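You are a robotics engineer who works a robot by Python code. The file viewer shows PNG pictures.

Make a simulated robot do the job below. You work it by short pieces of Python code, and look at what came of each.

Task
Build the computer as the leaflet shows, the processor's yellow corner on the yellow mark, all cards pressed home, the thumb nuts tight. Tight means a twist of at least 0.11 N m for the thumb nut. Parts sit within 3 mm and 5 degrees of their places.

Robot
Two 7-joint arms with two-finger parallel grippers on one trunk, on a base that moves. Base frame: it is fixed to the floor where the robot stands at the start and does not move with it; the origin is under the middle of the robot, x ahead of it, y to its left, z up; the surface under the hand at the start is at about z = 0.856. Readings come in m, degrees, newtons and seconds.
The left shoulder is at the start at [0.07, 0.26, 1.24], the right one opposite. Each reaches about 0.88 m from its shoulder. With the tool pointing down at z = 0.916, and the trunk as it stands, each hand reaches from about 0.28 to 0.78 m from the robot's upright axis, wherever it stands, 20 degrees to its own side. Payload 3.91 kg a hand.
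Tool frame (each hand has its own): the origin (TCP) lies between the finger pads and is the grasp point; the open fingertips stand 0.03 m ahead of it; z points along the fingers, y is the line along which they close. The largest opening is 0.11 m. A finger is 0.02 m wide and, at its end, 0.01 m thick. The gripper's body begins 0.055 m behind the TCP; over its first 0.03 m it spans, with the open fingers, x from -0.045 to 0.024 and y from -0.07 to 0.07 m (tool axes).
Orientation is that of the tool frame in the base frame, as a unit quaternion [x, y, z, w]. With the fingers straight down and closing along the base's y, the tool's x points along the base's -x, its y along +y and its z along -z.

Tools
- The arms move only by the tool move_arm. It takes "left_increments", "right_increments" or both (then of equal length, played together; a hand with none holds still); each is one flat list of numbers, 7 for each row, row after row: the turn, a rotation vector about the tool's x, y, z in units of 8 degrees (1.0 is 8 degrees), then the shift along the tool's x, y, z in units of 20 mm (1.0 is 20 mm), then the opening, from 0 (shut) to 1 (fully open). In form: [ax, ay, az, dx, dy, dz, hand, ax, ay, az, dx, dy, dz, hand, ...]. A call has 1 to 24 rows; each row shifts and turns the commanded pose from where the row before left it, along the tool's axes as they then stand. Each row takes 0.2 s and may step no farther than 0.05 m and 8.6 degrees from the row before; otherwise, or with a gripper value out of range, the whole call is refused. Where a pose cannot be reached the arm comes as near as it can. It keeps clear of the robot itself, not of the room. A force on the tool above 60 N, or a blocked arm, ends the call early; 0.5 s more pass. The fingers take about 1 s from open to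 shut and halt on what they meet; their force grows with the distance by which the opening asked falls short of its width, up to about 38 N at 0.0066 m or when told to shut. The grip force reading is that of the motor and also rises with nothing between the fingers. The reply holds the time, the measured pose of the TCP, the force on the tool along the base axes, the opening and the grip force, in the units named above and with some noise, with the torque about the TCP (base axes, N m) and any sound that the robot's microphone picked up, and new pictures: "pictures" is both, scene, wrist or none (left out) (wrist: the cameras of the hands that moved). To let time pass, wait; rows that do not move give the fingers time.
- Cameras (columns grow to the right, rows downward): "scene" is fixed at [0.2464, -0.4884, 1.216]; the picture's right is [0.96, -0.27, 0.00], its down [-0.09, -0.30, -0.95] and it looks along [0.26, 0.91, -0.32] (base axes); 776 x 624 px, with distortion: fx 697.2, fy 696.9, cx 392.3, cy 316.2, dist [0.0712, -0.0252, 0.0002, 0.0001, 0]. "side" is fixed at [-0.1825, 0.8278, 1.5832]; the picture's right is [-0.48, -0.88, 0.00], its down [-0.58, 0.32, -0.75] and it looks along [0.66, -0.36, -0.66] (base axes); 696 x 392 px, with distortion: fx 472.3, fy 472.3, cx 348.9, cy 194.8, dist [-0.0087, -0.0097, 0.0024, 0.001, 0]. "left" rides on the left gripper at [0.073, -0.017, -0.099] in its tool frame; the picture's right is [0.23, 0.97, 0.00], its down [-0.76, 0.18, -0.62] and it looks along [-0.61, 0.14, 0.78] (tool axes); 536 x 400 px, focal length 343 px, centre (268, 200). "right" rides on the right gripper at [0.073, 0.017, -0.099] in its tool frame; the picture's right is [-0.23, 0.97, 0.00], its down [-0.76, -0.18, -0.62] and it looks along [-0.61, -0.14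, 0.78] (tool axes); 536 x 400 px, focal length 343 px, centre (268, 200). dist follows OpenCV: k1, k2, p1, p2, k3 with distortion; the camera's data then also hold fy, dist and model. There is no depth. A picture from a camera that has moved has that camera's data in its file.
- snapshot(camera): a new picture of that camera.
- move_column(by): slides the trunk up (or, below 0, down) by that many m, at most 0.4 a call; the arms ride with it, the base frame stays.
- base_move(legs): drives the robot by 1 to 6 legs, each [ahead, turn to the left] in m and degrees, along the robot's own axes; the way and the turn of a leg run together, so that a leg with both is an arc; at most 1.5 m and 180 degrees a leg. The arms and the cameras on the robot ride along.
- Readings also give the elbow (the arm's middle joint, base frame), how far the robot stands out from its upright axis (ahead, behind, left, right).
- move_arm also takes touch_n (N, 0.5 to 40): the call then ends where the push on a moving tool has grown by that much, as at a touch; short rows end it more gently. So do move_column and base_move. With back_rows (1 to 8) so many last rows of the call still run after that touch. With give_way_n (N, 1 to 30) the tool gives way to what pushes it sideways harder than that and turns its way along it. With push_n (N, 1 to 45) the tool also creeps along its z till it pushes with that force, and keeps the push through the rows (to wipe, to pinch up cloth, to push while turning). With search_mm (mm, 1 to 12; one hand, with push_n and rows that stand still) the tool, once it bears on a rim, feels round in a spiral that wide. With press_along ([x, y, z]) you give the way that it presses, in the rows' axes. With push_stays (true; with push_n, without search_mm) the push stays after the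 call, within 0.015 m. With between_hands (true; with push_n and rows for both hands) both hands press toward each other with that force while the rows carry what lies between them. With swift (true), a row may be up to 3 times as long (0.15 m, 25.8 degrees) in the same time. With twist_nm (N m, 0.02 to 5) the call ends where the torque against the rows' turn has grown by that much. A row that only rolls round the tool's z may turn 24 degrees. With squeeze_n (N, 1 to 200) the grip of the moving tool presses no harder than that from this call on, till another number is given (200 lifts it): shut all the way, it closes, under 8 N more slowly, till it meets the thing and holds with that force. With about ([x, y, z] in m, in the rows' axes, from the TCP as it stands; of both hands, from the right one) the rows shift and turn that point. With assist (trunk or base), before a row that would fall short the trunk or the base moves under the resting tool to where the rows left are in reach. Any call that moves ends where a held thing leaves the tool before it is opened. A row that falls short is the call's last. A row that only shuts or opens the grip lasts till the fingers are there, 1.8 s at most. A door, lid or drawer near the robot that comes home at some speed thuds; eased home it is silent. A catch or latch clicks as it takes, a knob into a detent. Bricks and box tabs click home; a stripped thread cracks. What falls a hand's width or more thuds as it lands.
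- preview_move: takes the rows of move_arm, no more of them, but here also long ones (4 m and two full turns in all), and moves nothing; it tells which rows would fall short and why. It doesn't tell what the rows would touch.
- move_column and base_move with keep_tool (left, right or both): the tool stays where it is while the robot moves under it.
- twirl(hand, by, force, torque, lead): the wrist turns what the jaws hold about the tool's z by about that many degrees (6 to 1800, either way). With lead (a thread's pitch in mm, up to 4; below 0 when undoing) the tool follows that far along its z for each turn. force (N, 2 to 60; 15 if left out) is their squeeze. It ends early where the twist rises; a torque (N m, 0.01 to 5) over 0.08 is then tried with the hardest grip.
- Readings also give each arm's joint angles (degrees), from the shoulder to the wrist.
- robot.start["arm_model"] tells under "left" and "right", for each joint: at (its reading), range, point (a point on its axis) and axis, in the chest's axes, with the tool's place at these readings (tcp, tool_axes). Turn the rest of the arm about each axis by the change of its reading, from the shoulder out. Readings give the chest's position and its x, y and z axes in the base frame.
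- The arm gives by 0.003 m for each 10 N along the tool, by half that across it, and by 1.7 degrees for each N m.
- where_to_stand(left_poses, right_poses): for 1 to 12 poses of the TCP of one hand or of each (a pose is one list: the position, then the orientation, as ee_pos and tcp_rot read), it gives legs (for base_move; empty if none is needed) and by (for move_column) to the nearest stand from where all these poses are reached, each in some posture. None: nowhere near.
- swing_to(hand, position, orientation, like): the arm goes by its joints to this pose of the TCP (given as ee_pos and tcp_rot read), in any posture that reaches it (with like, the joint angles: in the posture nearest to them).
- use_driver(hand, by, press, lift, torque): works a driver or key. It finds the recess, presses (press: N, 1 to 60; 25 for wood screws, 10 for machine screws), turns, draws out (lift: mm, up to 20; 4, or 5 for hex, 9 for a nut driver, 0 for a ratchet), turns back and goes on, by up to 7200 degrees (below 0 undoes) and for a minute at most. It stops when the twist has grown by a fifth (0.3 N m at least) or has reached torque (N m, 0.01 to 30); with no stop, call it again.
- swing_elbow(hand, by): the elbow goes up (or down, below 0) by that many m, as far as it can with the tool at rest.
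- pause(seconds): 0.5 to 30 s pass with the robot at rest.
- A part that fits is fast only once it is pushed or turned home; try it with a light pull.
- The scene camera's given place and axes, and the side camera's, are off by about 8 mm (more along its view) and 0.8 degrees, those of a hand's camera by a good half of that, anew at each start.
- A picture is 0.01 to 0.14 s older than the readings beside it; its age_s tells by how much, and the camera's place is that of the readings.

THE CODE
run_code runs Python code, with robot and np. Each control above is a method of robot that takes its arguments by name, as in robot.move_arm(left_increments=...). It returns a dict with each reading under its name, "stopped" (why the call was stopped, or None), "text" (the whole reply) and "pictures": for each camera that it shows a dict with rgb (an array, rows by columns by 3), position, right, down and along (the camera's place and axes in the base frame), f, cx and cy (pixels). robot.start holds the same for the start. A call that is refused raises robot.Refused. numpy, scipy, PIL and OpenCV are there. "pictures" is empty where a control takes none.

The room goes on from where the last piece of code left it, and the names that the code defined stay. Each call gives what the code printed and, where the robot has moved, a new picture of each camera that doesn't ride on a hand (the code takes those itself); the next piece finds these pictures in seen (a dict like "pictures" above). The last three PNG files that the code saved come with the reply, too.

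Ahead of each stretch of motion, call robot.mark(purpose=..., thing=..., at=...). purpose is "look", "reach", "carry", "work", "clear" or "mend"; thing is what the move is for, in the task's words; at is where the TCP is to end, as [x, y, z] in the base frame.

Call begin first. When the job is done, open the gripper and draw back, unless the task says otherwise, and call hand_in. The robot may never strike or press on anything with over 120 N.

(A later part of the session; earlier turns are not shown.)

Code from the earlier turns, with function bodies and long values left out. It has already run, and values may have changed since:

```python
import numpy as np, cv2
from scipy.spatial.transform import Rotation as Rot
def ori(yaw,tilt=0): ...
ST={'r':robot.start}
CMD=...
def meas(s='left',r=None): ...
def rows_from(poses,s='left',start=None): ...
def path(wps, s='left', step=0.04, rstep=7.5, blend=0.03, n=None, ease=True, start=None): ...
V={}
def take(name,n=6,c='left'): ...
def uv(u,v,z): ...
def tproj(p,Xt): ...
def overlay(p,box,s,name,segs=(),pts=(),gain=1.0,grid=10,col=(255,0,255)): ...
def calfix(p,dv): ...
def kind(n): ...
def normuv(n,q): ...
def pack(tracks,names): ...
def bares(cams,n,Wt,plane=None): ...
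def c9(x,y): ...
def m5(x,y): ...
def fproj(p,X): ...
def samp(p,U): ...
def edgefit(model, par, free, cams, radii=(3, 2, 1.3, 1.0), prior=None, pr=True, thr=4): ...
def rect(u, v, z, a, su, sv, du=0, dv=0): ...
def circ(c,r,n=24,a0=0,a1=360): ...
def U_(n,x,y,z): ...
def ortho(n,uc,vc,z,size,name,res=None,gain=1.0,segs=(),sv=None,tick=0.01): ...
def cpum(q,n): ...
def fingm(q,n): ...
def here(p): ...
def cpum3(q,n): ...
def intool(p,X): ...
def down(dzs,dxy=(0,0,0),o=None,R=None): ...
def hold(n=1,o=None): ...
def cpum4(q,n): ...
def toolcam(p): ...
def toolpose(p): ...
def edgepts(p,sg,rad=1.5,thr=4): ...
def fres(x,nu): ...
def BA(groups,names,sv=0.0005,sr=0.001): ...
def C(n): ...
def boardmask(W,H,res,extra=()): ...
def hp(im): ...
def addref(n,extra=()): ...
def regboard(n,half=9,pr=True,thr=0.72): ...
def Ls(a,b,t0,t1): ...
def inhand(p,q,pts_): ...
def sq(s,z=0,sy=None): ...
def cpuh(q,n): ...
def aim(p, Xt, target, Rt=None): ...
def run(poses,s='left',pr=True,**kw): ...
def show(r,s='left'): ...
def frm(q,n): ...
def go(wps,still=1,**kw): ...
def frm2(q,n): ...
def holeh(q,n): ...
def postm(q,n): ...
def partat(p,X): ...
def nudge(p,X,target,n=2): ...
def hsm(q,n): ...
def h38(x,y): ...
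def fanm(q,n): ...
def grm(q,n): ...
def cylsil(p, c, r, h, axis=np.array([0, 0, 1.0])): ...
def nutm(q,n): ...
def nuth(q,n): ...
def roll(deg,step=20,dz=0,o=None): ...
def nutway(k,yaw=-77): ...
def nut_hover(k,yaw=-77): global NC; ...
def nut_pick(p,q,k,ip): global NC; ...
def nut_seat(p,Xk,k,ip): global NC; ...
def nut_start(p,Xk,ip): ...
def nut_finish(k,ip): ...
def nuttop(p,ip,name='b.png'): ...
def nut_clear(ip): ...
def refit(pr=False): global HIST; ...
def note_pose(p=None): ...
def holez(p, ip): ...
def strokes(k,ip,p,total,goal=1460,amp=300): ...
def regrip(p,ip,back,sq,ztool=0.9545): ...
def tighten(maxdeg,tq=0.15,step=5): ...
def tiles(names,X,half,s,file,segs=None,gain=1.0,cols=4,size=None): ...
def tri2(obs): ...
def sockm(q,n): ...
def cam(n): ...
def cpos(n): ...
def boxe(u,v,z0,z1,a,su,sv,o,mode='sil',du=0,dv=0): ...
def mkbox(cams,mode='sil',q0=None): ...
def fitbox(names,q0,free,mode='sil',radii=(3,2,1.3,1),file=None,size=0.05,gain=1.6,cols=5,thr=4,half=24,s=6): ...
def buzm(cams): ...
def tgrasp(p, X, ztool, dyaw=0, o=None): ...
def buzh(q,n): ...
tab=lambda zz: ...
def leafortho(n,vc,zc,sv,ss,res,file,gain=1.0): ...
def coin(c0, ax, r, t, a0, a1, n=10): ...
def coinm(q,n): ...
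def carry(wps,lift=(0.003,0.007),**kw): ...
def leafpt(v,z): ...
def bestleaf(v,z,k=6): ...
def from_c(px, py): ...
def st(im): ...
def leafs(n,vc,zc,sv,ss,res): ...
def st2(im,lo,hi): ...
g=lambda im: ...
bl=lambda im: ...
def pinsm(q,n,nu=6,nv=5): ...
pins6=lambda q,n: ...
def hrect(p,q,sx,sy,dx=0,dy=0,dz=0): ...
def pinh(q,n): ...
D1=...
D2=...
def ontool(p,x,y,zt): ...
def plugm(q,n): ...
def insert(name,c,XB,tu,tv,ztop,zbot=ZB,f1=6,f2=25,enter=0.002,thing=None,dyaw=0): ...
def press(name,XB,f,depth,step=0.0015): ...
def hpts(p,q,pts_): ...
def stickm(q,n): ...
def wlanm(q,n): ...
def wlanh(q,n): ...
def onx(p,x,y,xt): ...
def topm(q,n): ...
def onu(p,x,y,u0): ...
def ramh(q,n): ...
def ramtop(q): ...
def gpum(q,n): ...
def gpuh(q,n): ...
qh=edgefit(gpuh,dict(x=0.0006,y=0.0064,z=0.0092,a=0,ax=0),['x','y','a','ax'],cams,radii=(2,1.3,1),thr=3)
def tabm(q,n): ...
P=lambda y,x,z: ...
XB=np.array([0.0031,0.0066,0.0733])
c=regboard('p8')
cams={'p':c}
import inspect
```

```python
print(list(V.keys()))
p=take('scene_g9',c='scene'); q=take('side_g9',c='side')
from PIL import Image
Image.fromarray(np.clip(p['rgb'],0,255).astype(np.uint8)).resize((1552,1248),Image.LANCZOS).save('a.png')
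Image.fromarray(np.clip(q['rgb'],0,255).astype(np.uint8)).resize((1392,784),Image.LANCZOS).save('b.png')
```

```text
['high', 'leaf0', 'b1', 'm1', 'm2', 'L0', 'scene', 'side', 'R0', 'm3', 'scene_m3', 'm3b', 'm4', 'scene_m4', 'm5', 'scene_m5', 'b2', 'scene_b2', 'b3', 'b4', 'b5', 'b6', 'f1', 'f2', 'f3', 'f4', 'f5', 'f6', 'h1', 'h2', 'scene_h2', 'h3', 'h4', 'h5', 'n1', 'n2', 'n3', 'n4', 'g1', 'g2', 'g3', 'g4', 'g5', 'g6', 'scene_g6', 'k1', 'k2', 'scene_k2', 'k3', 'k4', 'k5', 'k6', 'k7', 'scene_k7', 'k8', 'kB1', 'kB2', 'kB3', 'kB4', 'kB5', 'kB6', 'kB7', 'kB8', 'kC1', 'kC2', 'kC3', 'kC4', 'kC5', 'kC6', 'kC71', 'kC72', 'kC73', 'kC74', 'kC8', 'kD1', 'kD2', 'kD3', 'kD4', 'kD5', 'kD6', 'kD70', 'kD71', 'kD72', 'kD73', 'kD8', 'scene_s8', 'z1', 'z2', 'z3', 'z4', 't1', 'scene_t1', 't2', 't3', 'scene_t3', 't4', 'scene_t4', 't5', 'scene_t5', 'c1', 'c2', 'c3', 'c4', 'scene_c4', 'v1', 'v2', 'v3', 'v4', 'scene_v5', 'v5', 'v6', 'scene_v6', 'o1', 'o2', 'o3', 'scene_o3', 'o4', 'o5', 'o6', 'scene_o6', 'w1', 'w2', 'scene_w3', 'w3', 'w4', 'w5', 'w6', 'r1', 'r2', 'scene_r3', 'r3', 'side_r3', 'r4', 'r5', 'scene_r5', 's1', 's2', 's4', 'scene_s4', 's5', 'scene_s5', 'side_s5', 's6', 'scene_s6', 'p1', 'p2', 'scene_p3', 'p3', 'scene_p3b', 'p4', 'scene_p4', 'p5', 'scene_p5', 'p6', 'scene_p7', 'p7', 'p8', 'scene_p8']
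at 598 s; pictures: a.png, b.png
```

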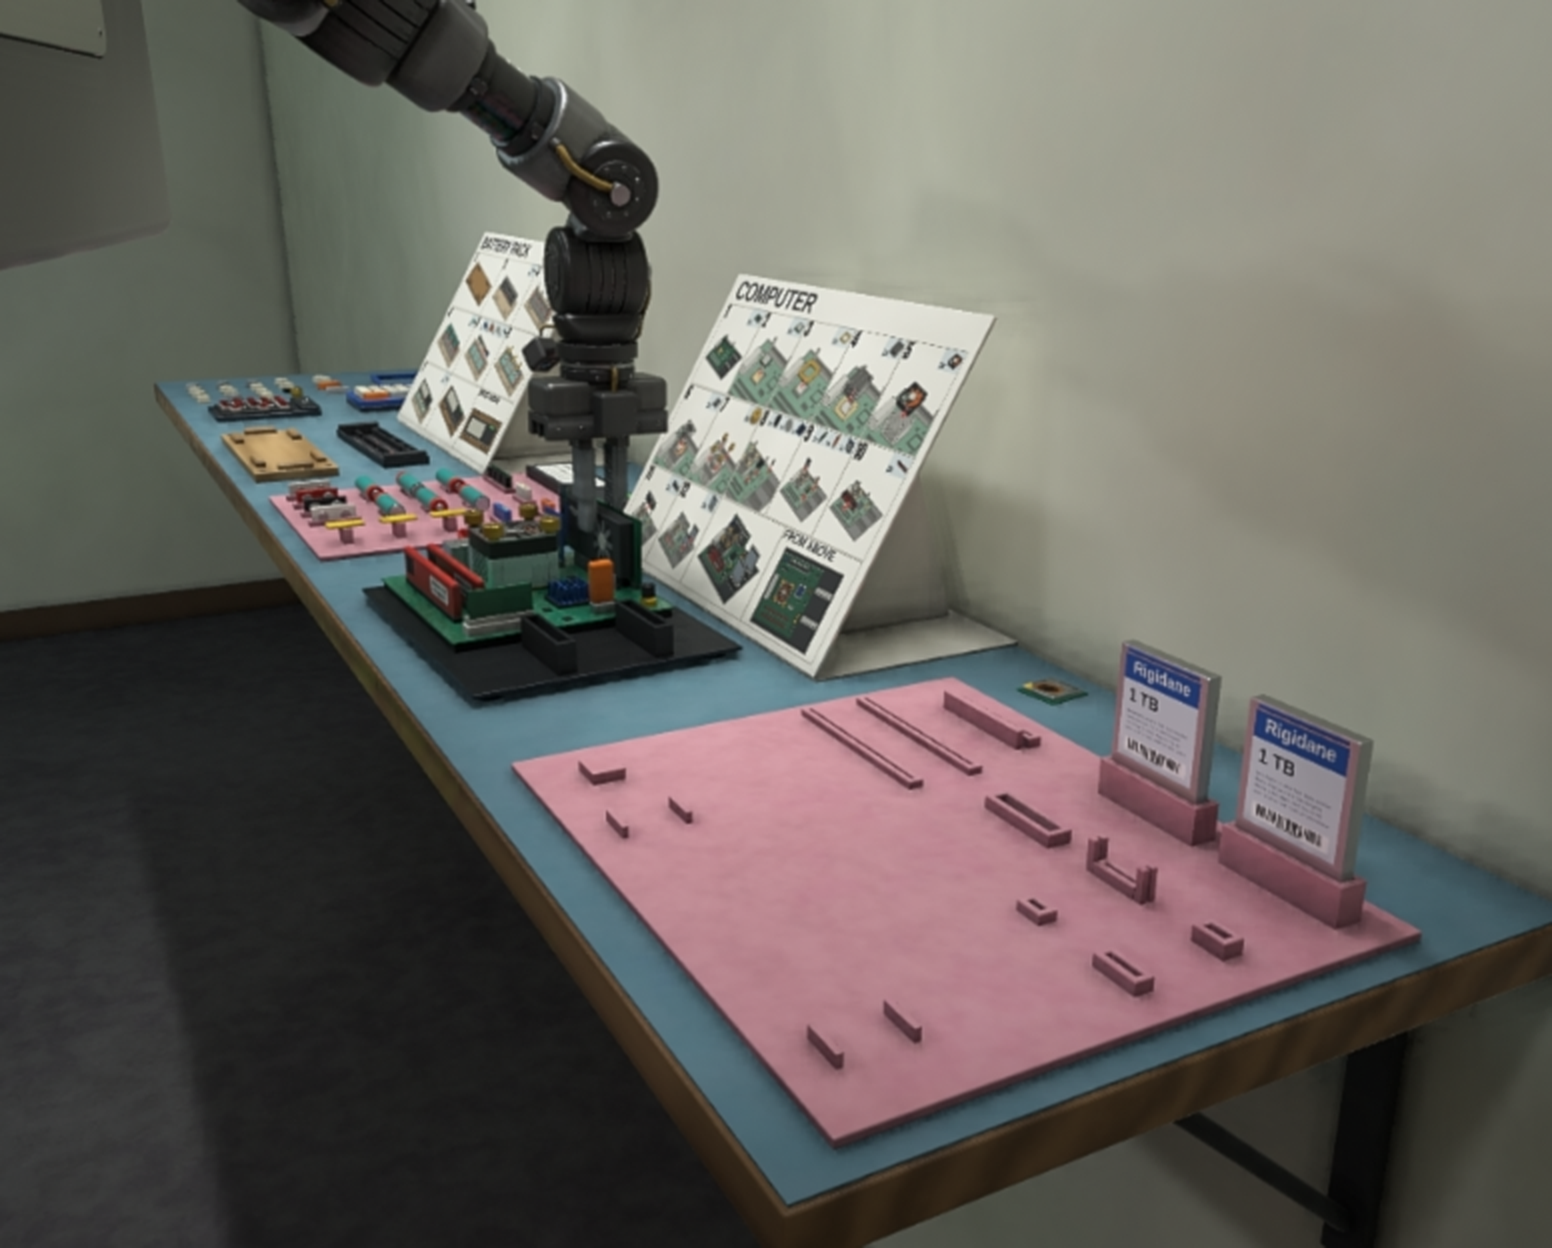

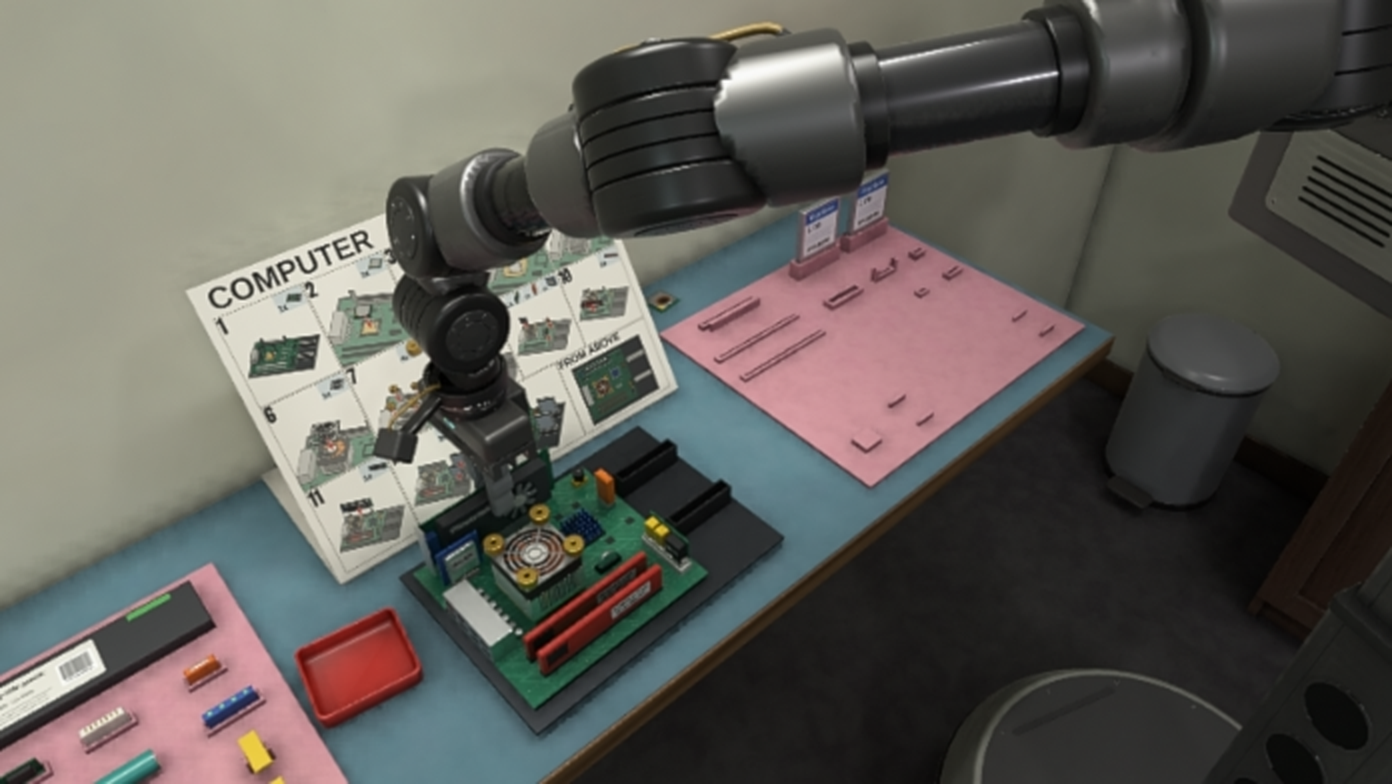

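```python
DA0=dict(u=0.699,v=0.021,z0=0.880,z=0.954,a=0.,su=0.0095,sv=0.070)
DB0=dict(DA0,v=-0.079)
tiles(['v1','w1','o1','z1','t1','scene_s8','c1','scene_g9'],uv(0.699,-0.03,0.91),60,4,'a.png',segs=lambda n:mkbox({n:C(n)},'all',DA0)(DA0,n)+mkbox({n:C(n)},'all',DB0)(DB0,n),cols=4,size=0.22)
im=leafortho('leaf0',0.50,0.90,0.36,0.12,0.00025,'b.png')
```

```text
at 598 s; pictures: a.png, b.png
```

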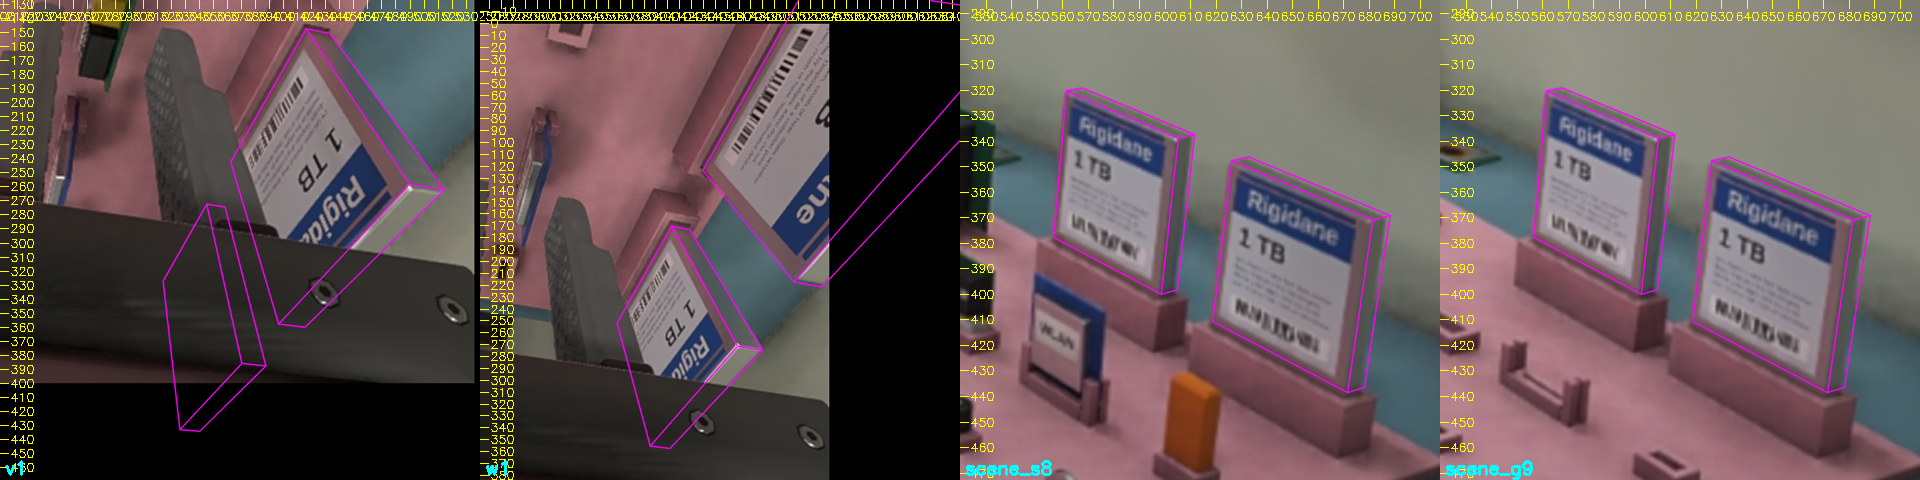

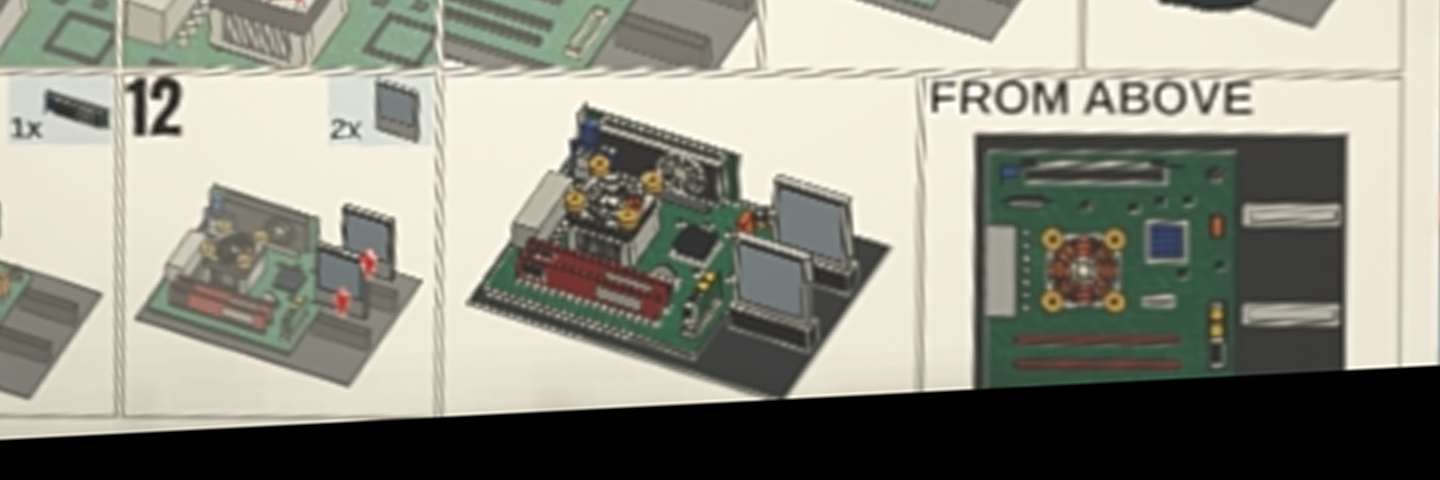

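```python
DA=fitbox(['w1','scene_g9','scene_s8'],DA0,['u','v','z','su','sv'],mode='all',radii=(2,1.3,1))
DB=fitbox(['v1','w1','scene_g9','scene_s8'],DB0,['u','v','z','su','sv','a'],mode='all',radii=(2,1.3,1))
names=['o3','o4','v3','z3','z4','kB3','L0','c3','v4','o6','b1','scene_g9']
tiles(names,uv(0.547,0.439,0.875),60,4,'a.png',segs=lambda n:mkbox({n:C(n)},'all',D2)(D2,n),cols=4,size=0.11,gain=2.2)
tiles(names,uv(0.469,0.437,0.875),60,4,'b.png',segs=lambda n:mkbox({n:C(n)},'all',D1)(D1,n),cols=4,size=0.11,gain=2.2)
P0=CMD['left'][0]
wp=[(P0+[0,0,0.07],ori(-77),0.25),(uv(0.58,0.45,1.02),None,0.3),(uv(0.60,0.26,1.02),None,0.3),(uv(0.699,0.021,1.03),None,0.3),(uv(0.699,0.021,0.996),None,0.3)]
ps=path(wp); print(len(ps)); print(robot.preview_move(left_increments=rows_from(ps,'left'))['text'])
print(robot.where_to_stand(left_poses=[list(uv(0.699,v,z))+list(Rot.from_matrix(ori(-77)).as_quat()) for v in(0.021,-0.079) for z in (0.945,1.02)])['text'])
```

```text
{'u': 0.6987, 'v': 0.0222, 'z': 0.9538, 'su': 0.0079, 'sv': 0.0714} n 437 med 0.19
{'u': 0.6978, 'v': -0.0783, 'z': 0.9539, 'su': 0.0095, 'sv': 0.0707, 'a': -0.79} n 562 med 0.16
19
every row is in reach
legs: [[0.075, 0.0]]
by: -0.1
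at 598 s; pictures: scene, side, a.png, b.png
```

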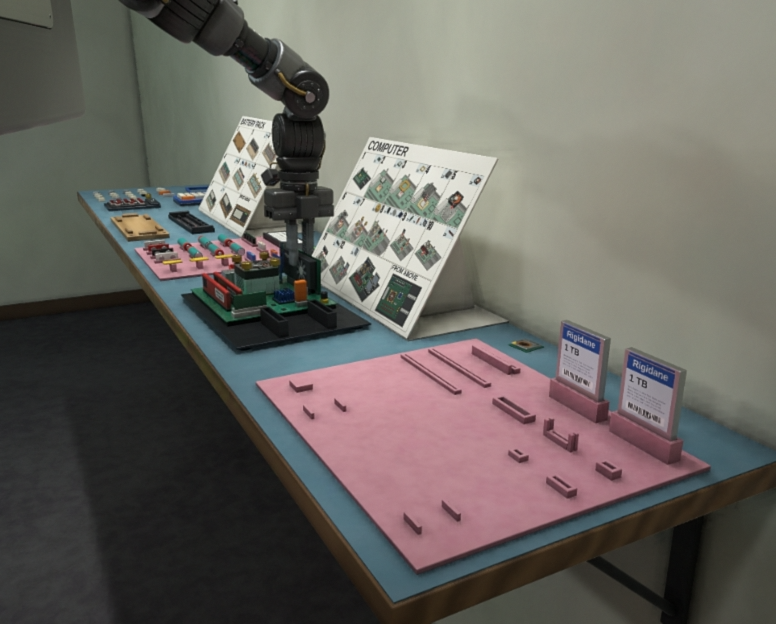

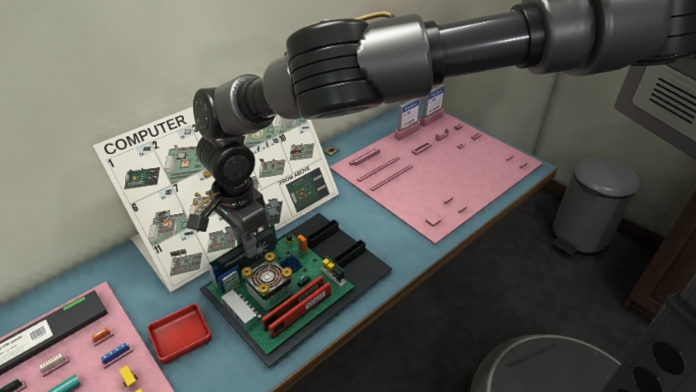

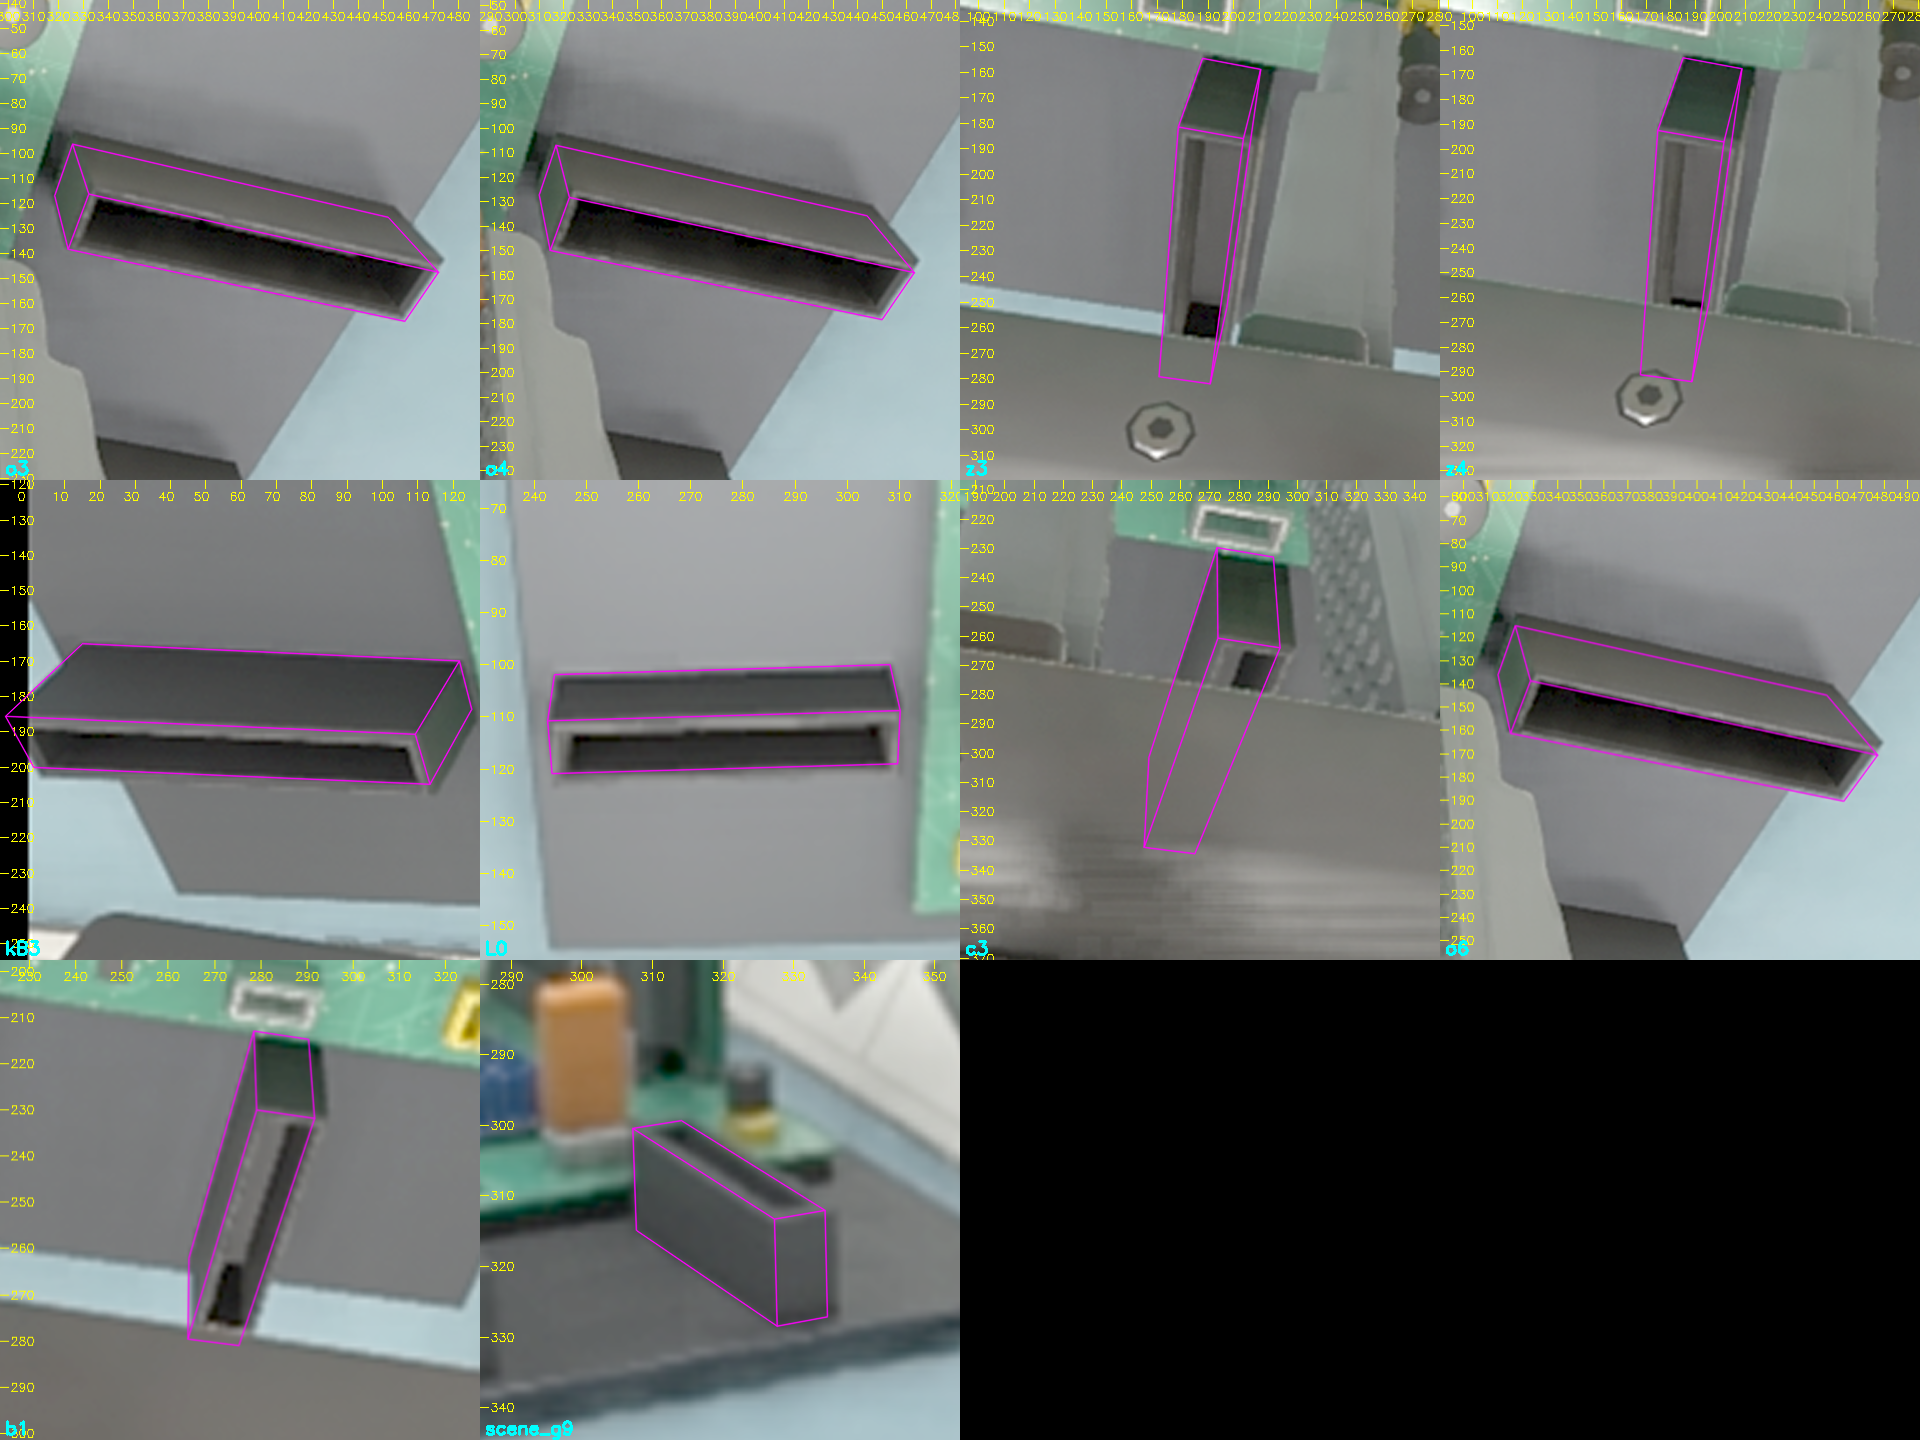

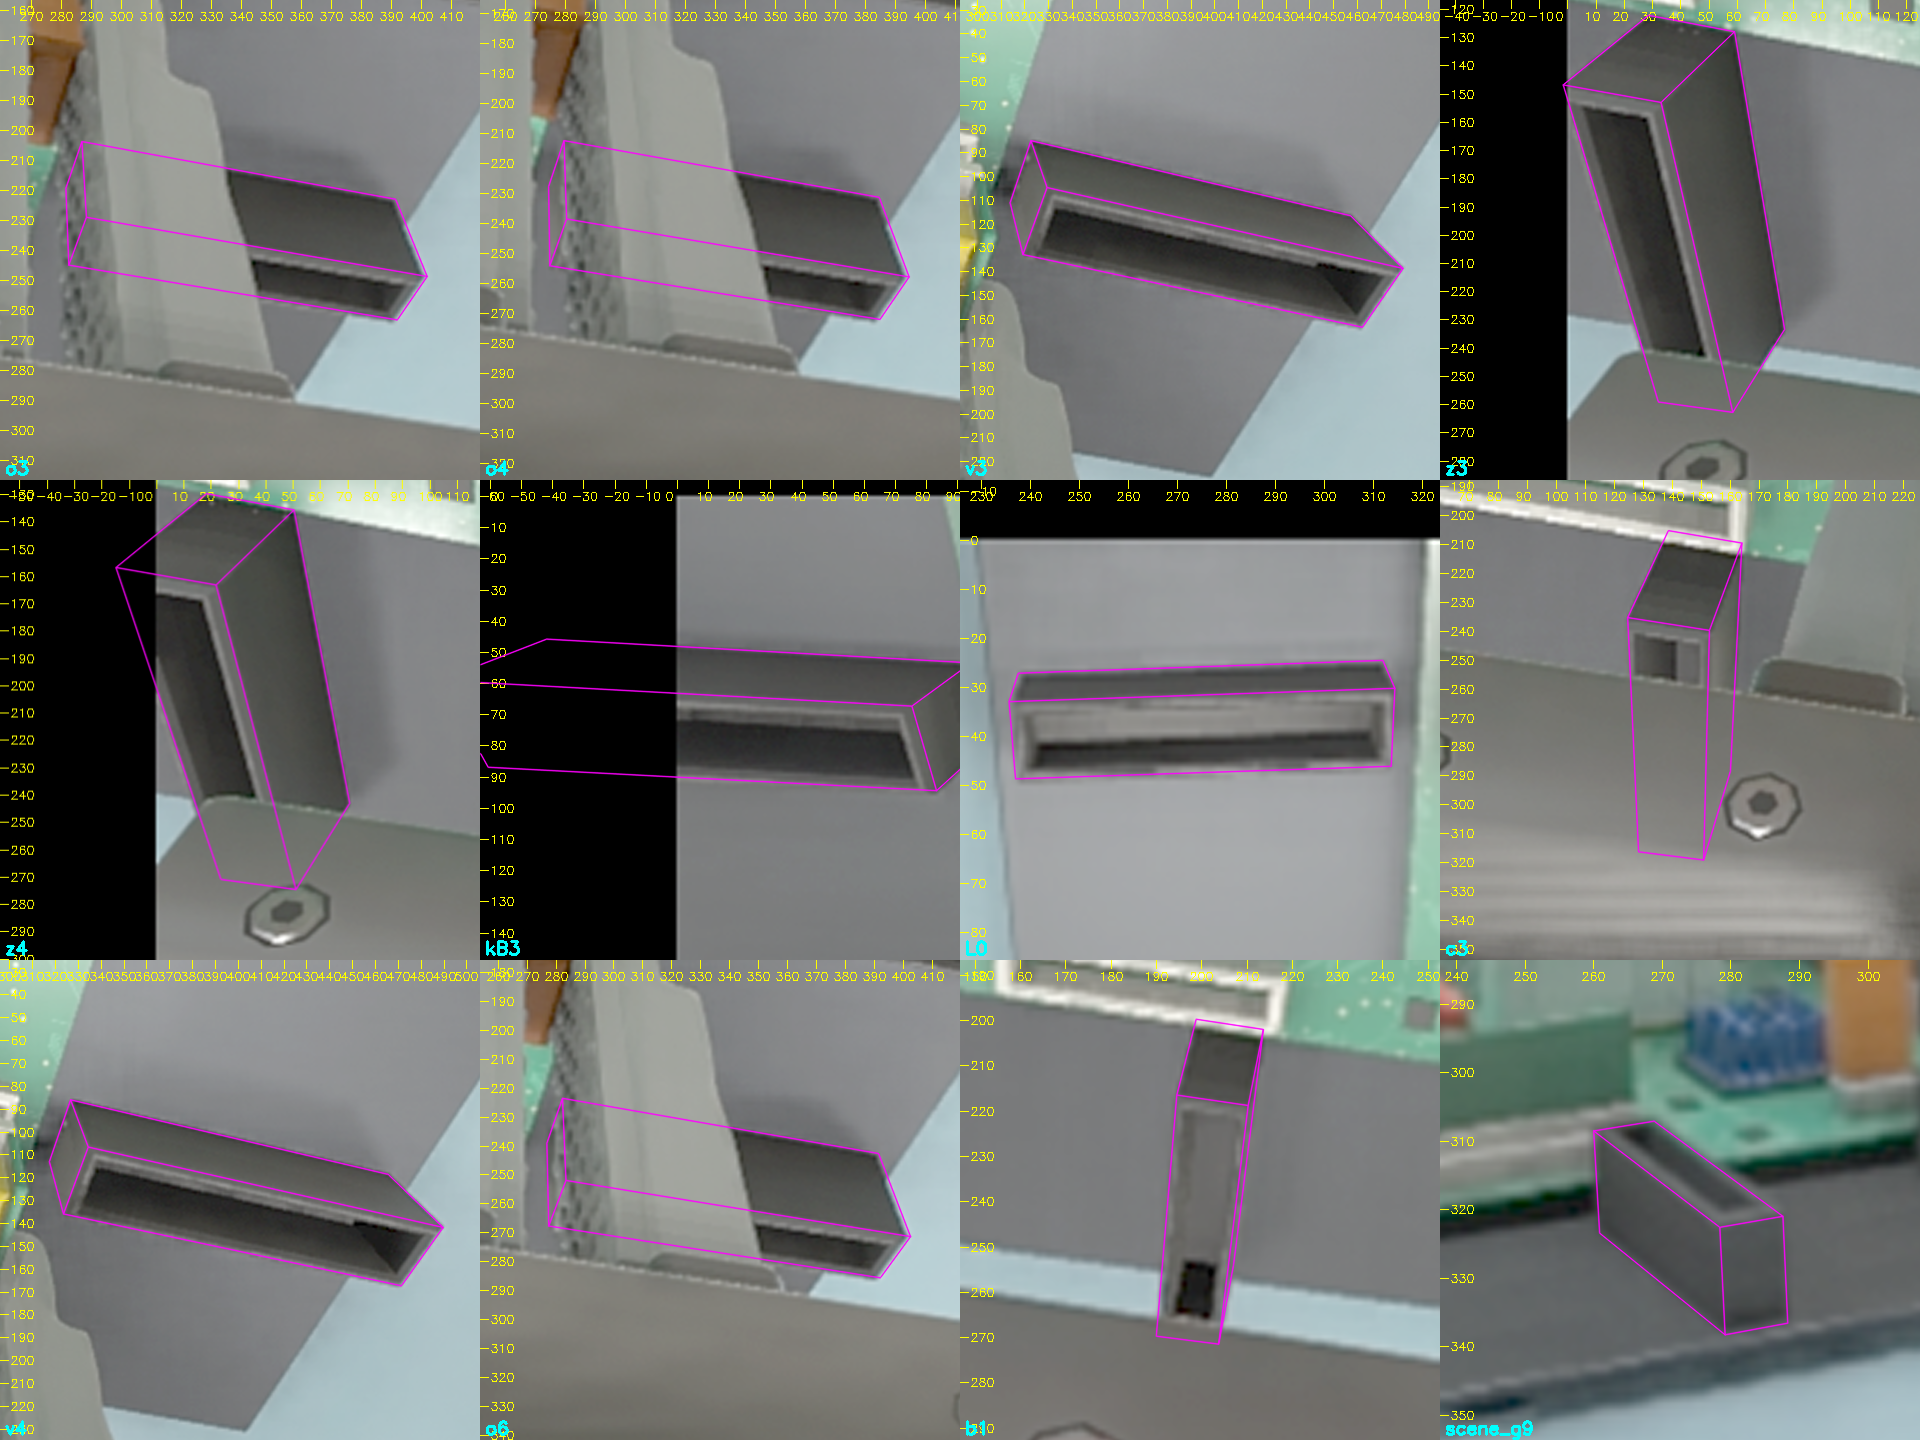

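```python
D2=fitbox(['o3','o4','z3','z4','kB3','L0','b1','o6'],dict(D1,u=0.5487,v=0.4391),['u','v','z','z0','su','sv','a'],mode='sil',radii=(2,1.3,1),file='a.png',size=0.11,gain=2.2,cols=4,half=60,s=4)
D1=fitbox(['v3','v4','z3','z4','L0','b1'],D1,['u','v','z','z0','su','sv','a'],mode='sil',radii=(2,1.3,1))
for v in (0.022,-0.078):
  for z in (0.945,0.98,0.996,1.01,1.03):
    wp=[(uv(0.58,0.3,1.0),ori(-77),0.3),(uv(0.699,v,z),None,0.3)]
    ps=path(wp,step=0.06)
    print(v,z,robot.preview_move(left_increments=rows_from(ps,'left'))['text'][:420])
print(ST['r']['text'])
```

```text
{'u': 0.549, 'v': 0.4396, 'z': 0.8827, 'z0': 0.8585, 'su': 0.0144, 'sv': 0.0761, 'a': 1.69} n 986 med 0.18
{'u': 0.4692, 'v': 0.4372, 'z': 0.8831, 'z0': 0.8585, 'su': 0.0143, 'sv': 0.0763, 'a': 1.83} n 737 med 0.21
0.022 0.945 every row is in reach
0.022 0.98 every row is in reach
0.022 0.996 every row is in reach
0.022 1.01 every row is in reach
0.022 1.03 every row is in reach
-0.078 0.945 every row is in reach
-0.078 0.98 every row is in reach
-0.078 0.996 every row is in reach
-0.078 1.01 every row is in reach
-0.078 1.03 every row is in reach
time_s: 598.0
left_ee_pos: [0.4299, 0.7101, 0.9445]
left_tcp_rot: [0.611, 0.792, -0.008, -0.004]
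left_wrist_force: [-2.8, -2.9, 3.7]
left_mean force: [0.29, -2.34, 7.87]
left_torque: [-0.06, 0.18, 0.03]
left_gripper_width: 0.014
left_grasp_force: 38.0
left_joint angles: [69.1, 78.8, -106.8, 59.1, -56.1, 15.0, 6.1]
left_elbow: [0.2562, 0.6041, 1.3289]
right_ee_pos: [0.5318, -0.2902, 1.2572]
right_tcp_rot: [0.26, 0.966, 0.001, 0.001]
right_wrist_force: [0.5, 0.1, 0.1]
right_mean force: [-0.01, 0.06, -0.05]
right_torque: [0.01, -0.01, 0.02]
right_gripper_width: 0.1101
right_grasp_force: 0.2
right_joint angles: [133.4, 22.7, -134.6, 103.4, -56.7, 32.7, -171.3]
right_elbow: [0.335, -0.4242, 1.6012]
left joints allow a turn about the tool's z of: [190.0, -170.0]
the left tool went since the first touch: [0.0012, 0.0005, -0.0052]
trunk travel left (down, up): [-0.885, 0.055]
robot x, y, heading: [0.0304, 0.0028, -5.9]
stands out: [0.578, 0.284, 0.841, 0.464]
chest position: [0.0307, -0.0028, 1.3736]
chest axes: [[0.9945, -0.1048, -0.0001], [0.1048, 0.9945, 0.0005], [0.0, -0.0005, 1.0]]
heard: snap
stopped in row 2 (left hand): it sank and bears again, or is held from two sides; the commanded pose is now the measured one
at 598 s; pictures: scene, side, a.png
```

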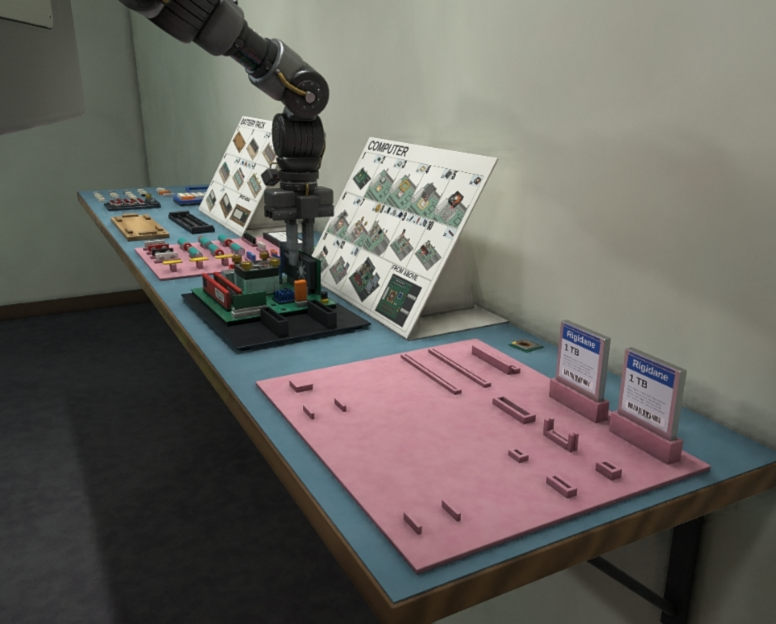

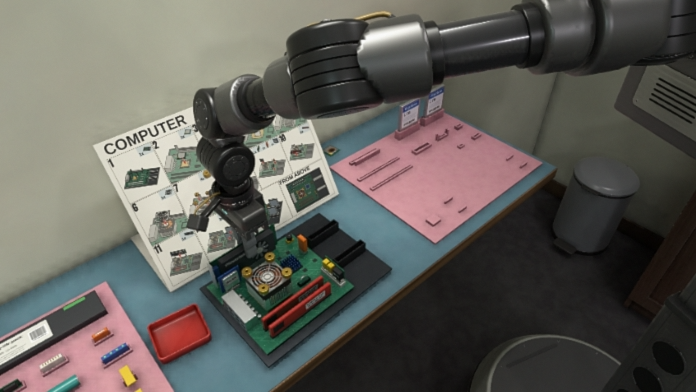

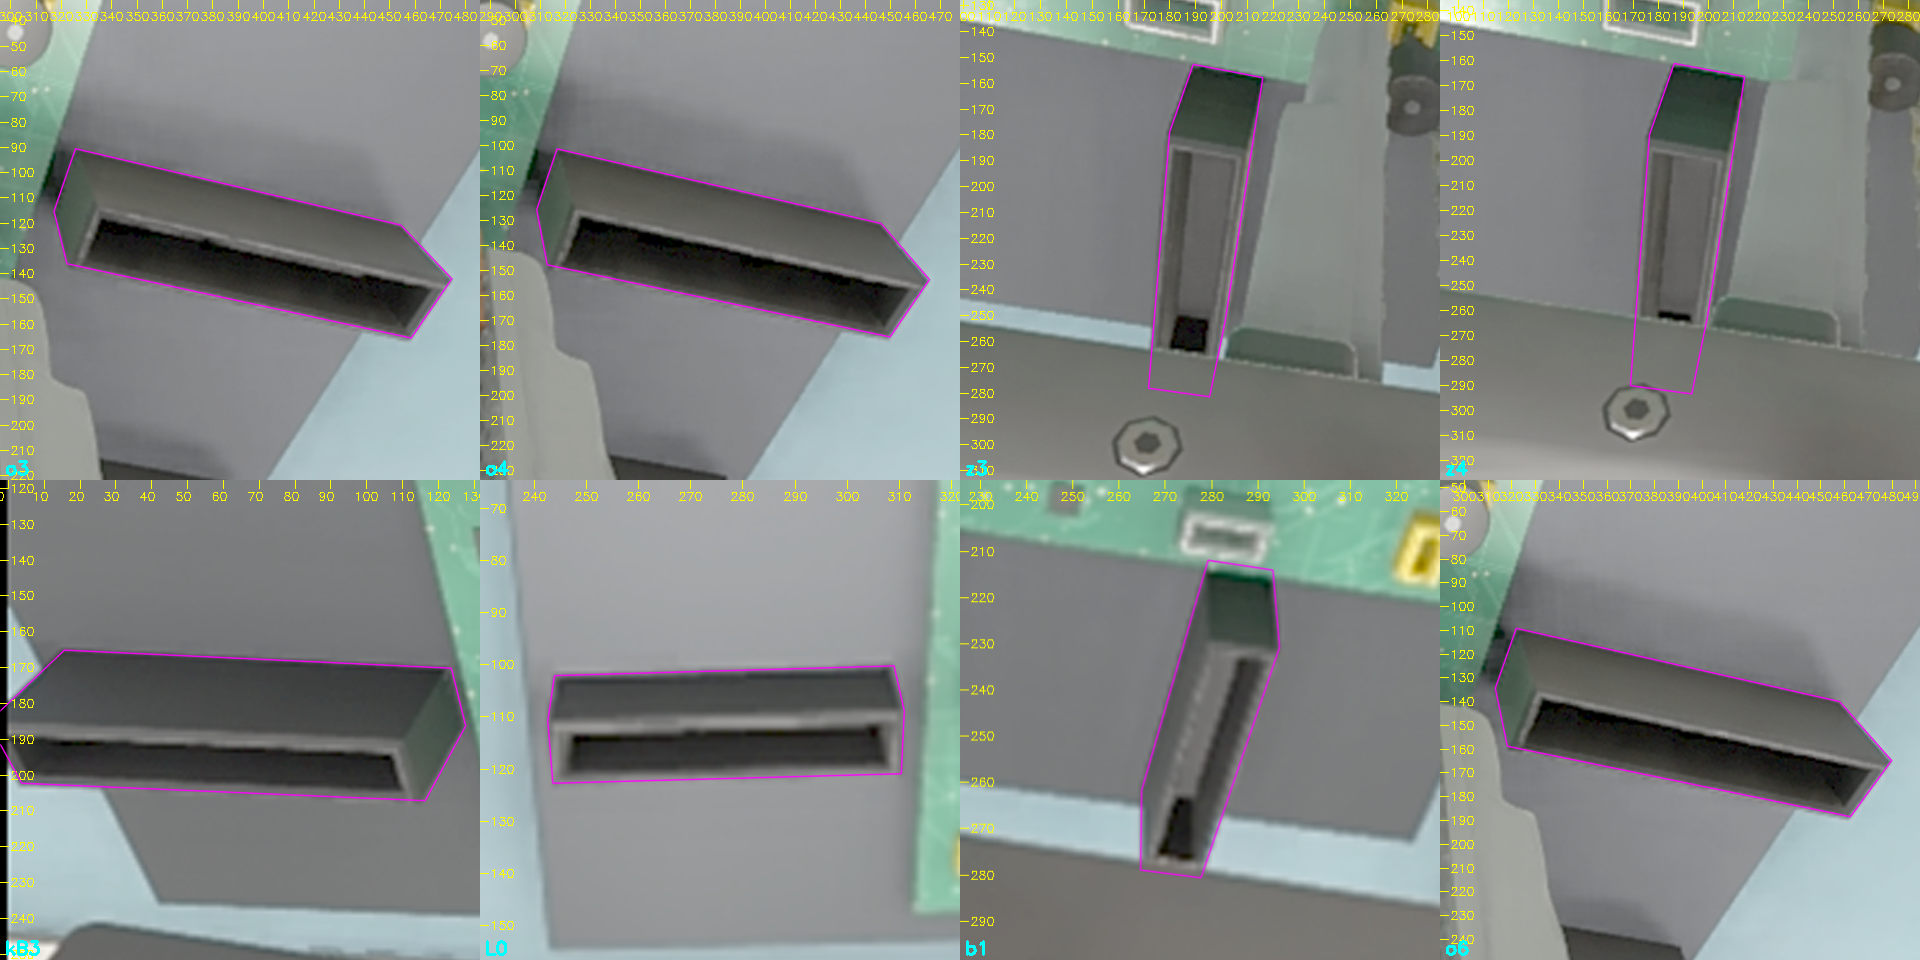

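```python
robot.mark(purpose='clear',thing='graphics card',at=list(CMD['left'][0]+[0,0,0.06]))
r=run(hold(1,0.22))
HIST=[]; p=take('p9'); note_pose(p); c=regboard('p9'); here(p)
s=take('scene_p9',c='scene')
overlay(c,[100,0,436,260],4,'a.png',gain=1.5,grid=20)
tiles(['scene_p9','scene_g9'],uv(0.578,0.60,0.90),60,6,'b.png',cols=2,size=0.16,gain=1.8)
```

```text
t=599.8 uv=[0.5781 0.5961 0.9446] ypr=[-75.3, -0.2, -1.01] dP=[-0.5  0.9  0.1] F=[-0.5, 0.0, 0.4] T=[-0.01, -0.02, 0.0] w=0.0238 g=0.1 q=[69.2, 79.1, -106.5, 59.8, -56.2, 14.5, 6.3]
refit [-0.7  0.8 -0.2] [-0.06  0.02  0.1 ]
reg p9 n 72 inl 61 med 0.3 shift uv mm [-0.18  0.47 -0.25] rot [ 0.01  0.   -0.03] tool [0.5778 0.5964 0.944 ] [-75.23  -0.24  -1.04]
tool uv [0.5779 0.596  0.9443] [-75.2   -0.25  -1.04] err vs cmd (uv mm) [-0.  0. -0.]
at 600 s; pictures: scene, side, a.png, b.png
```

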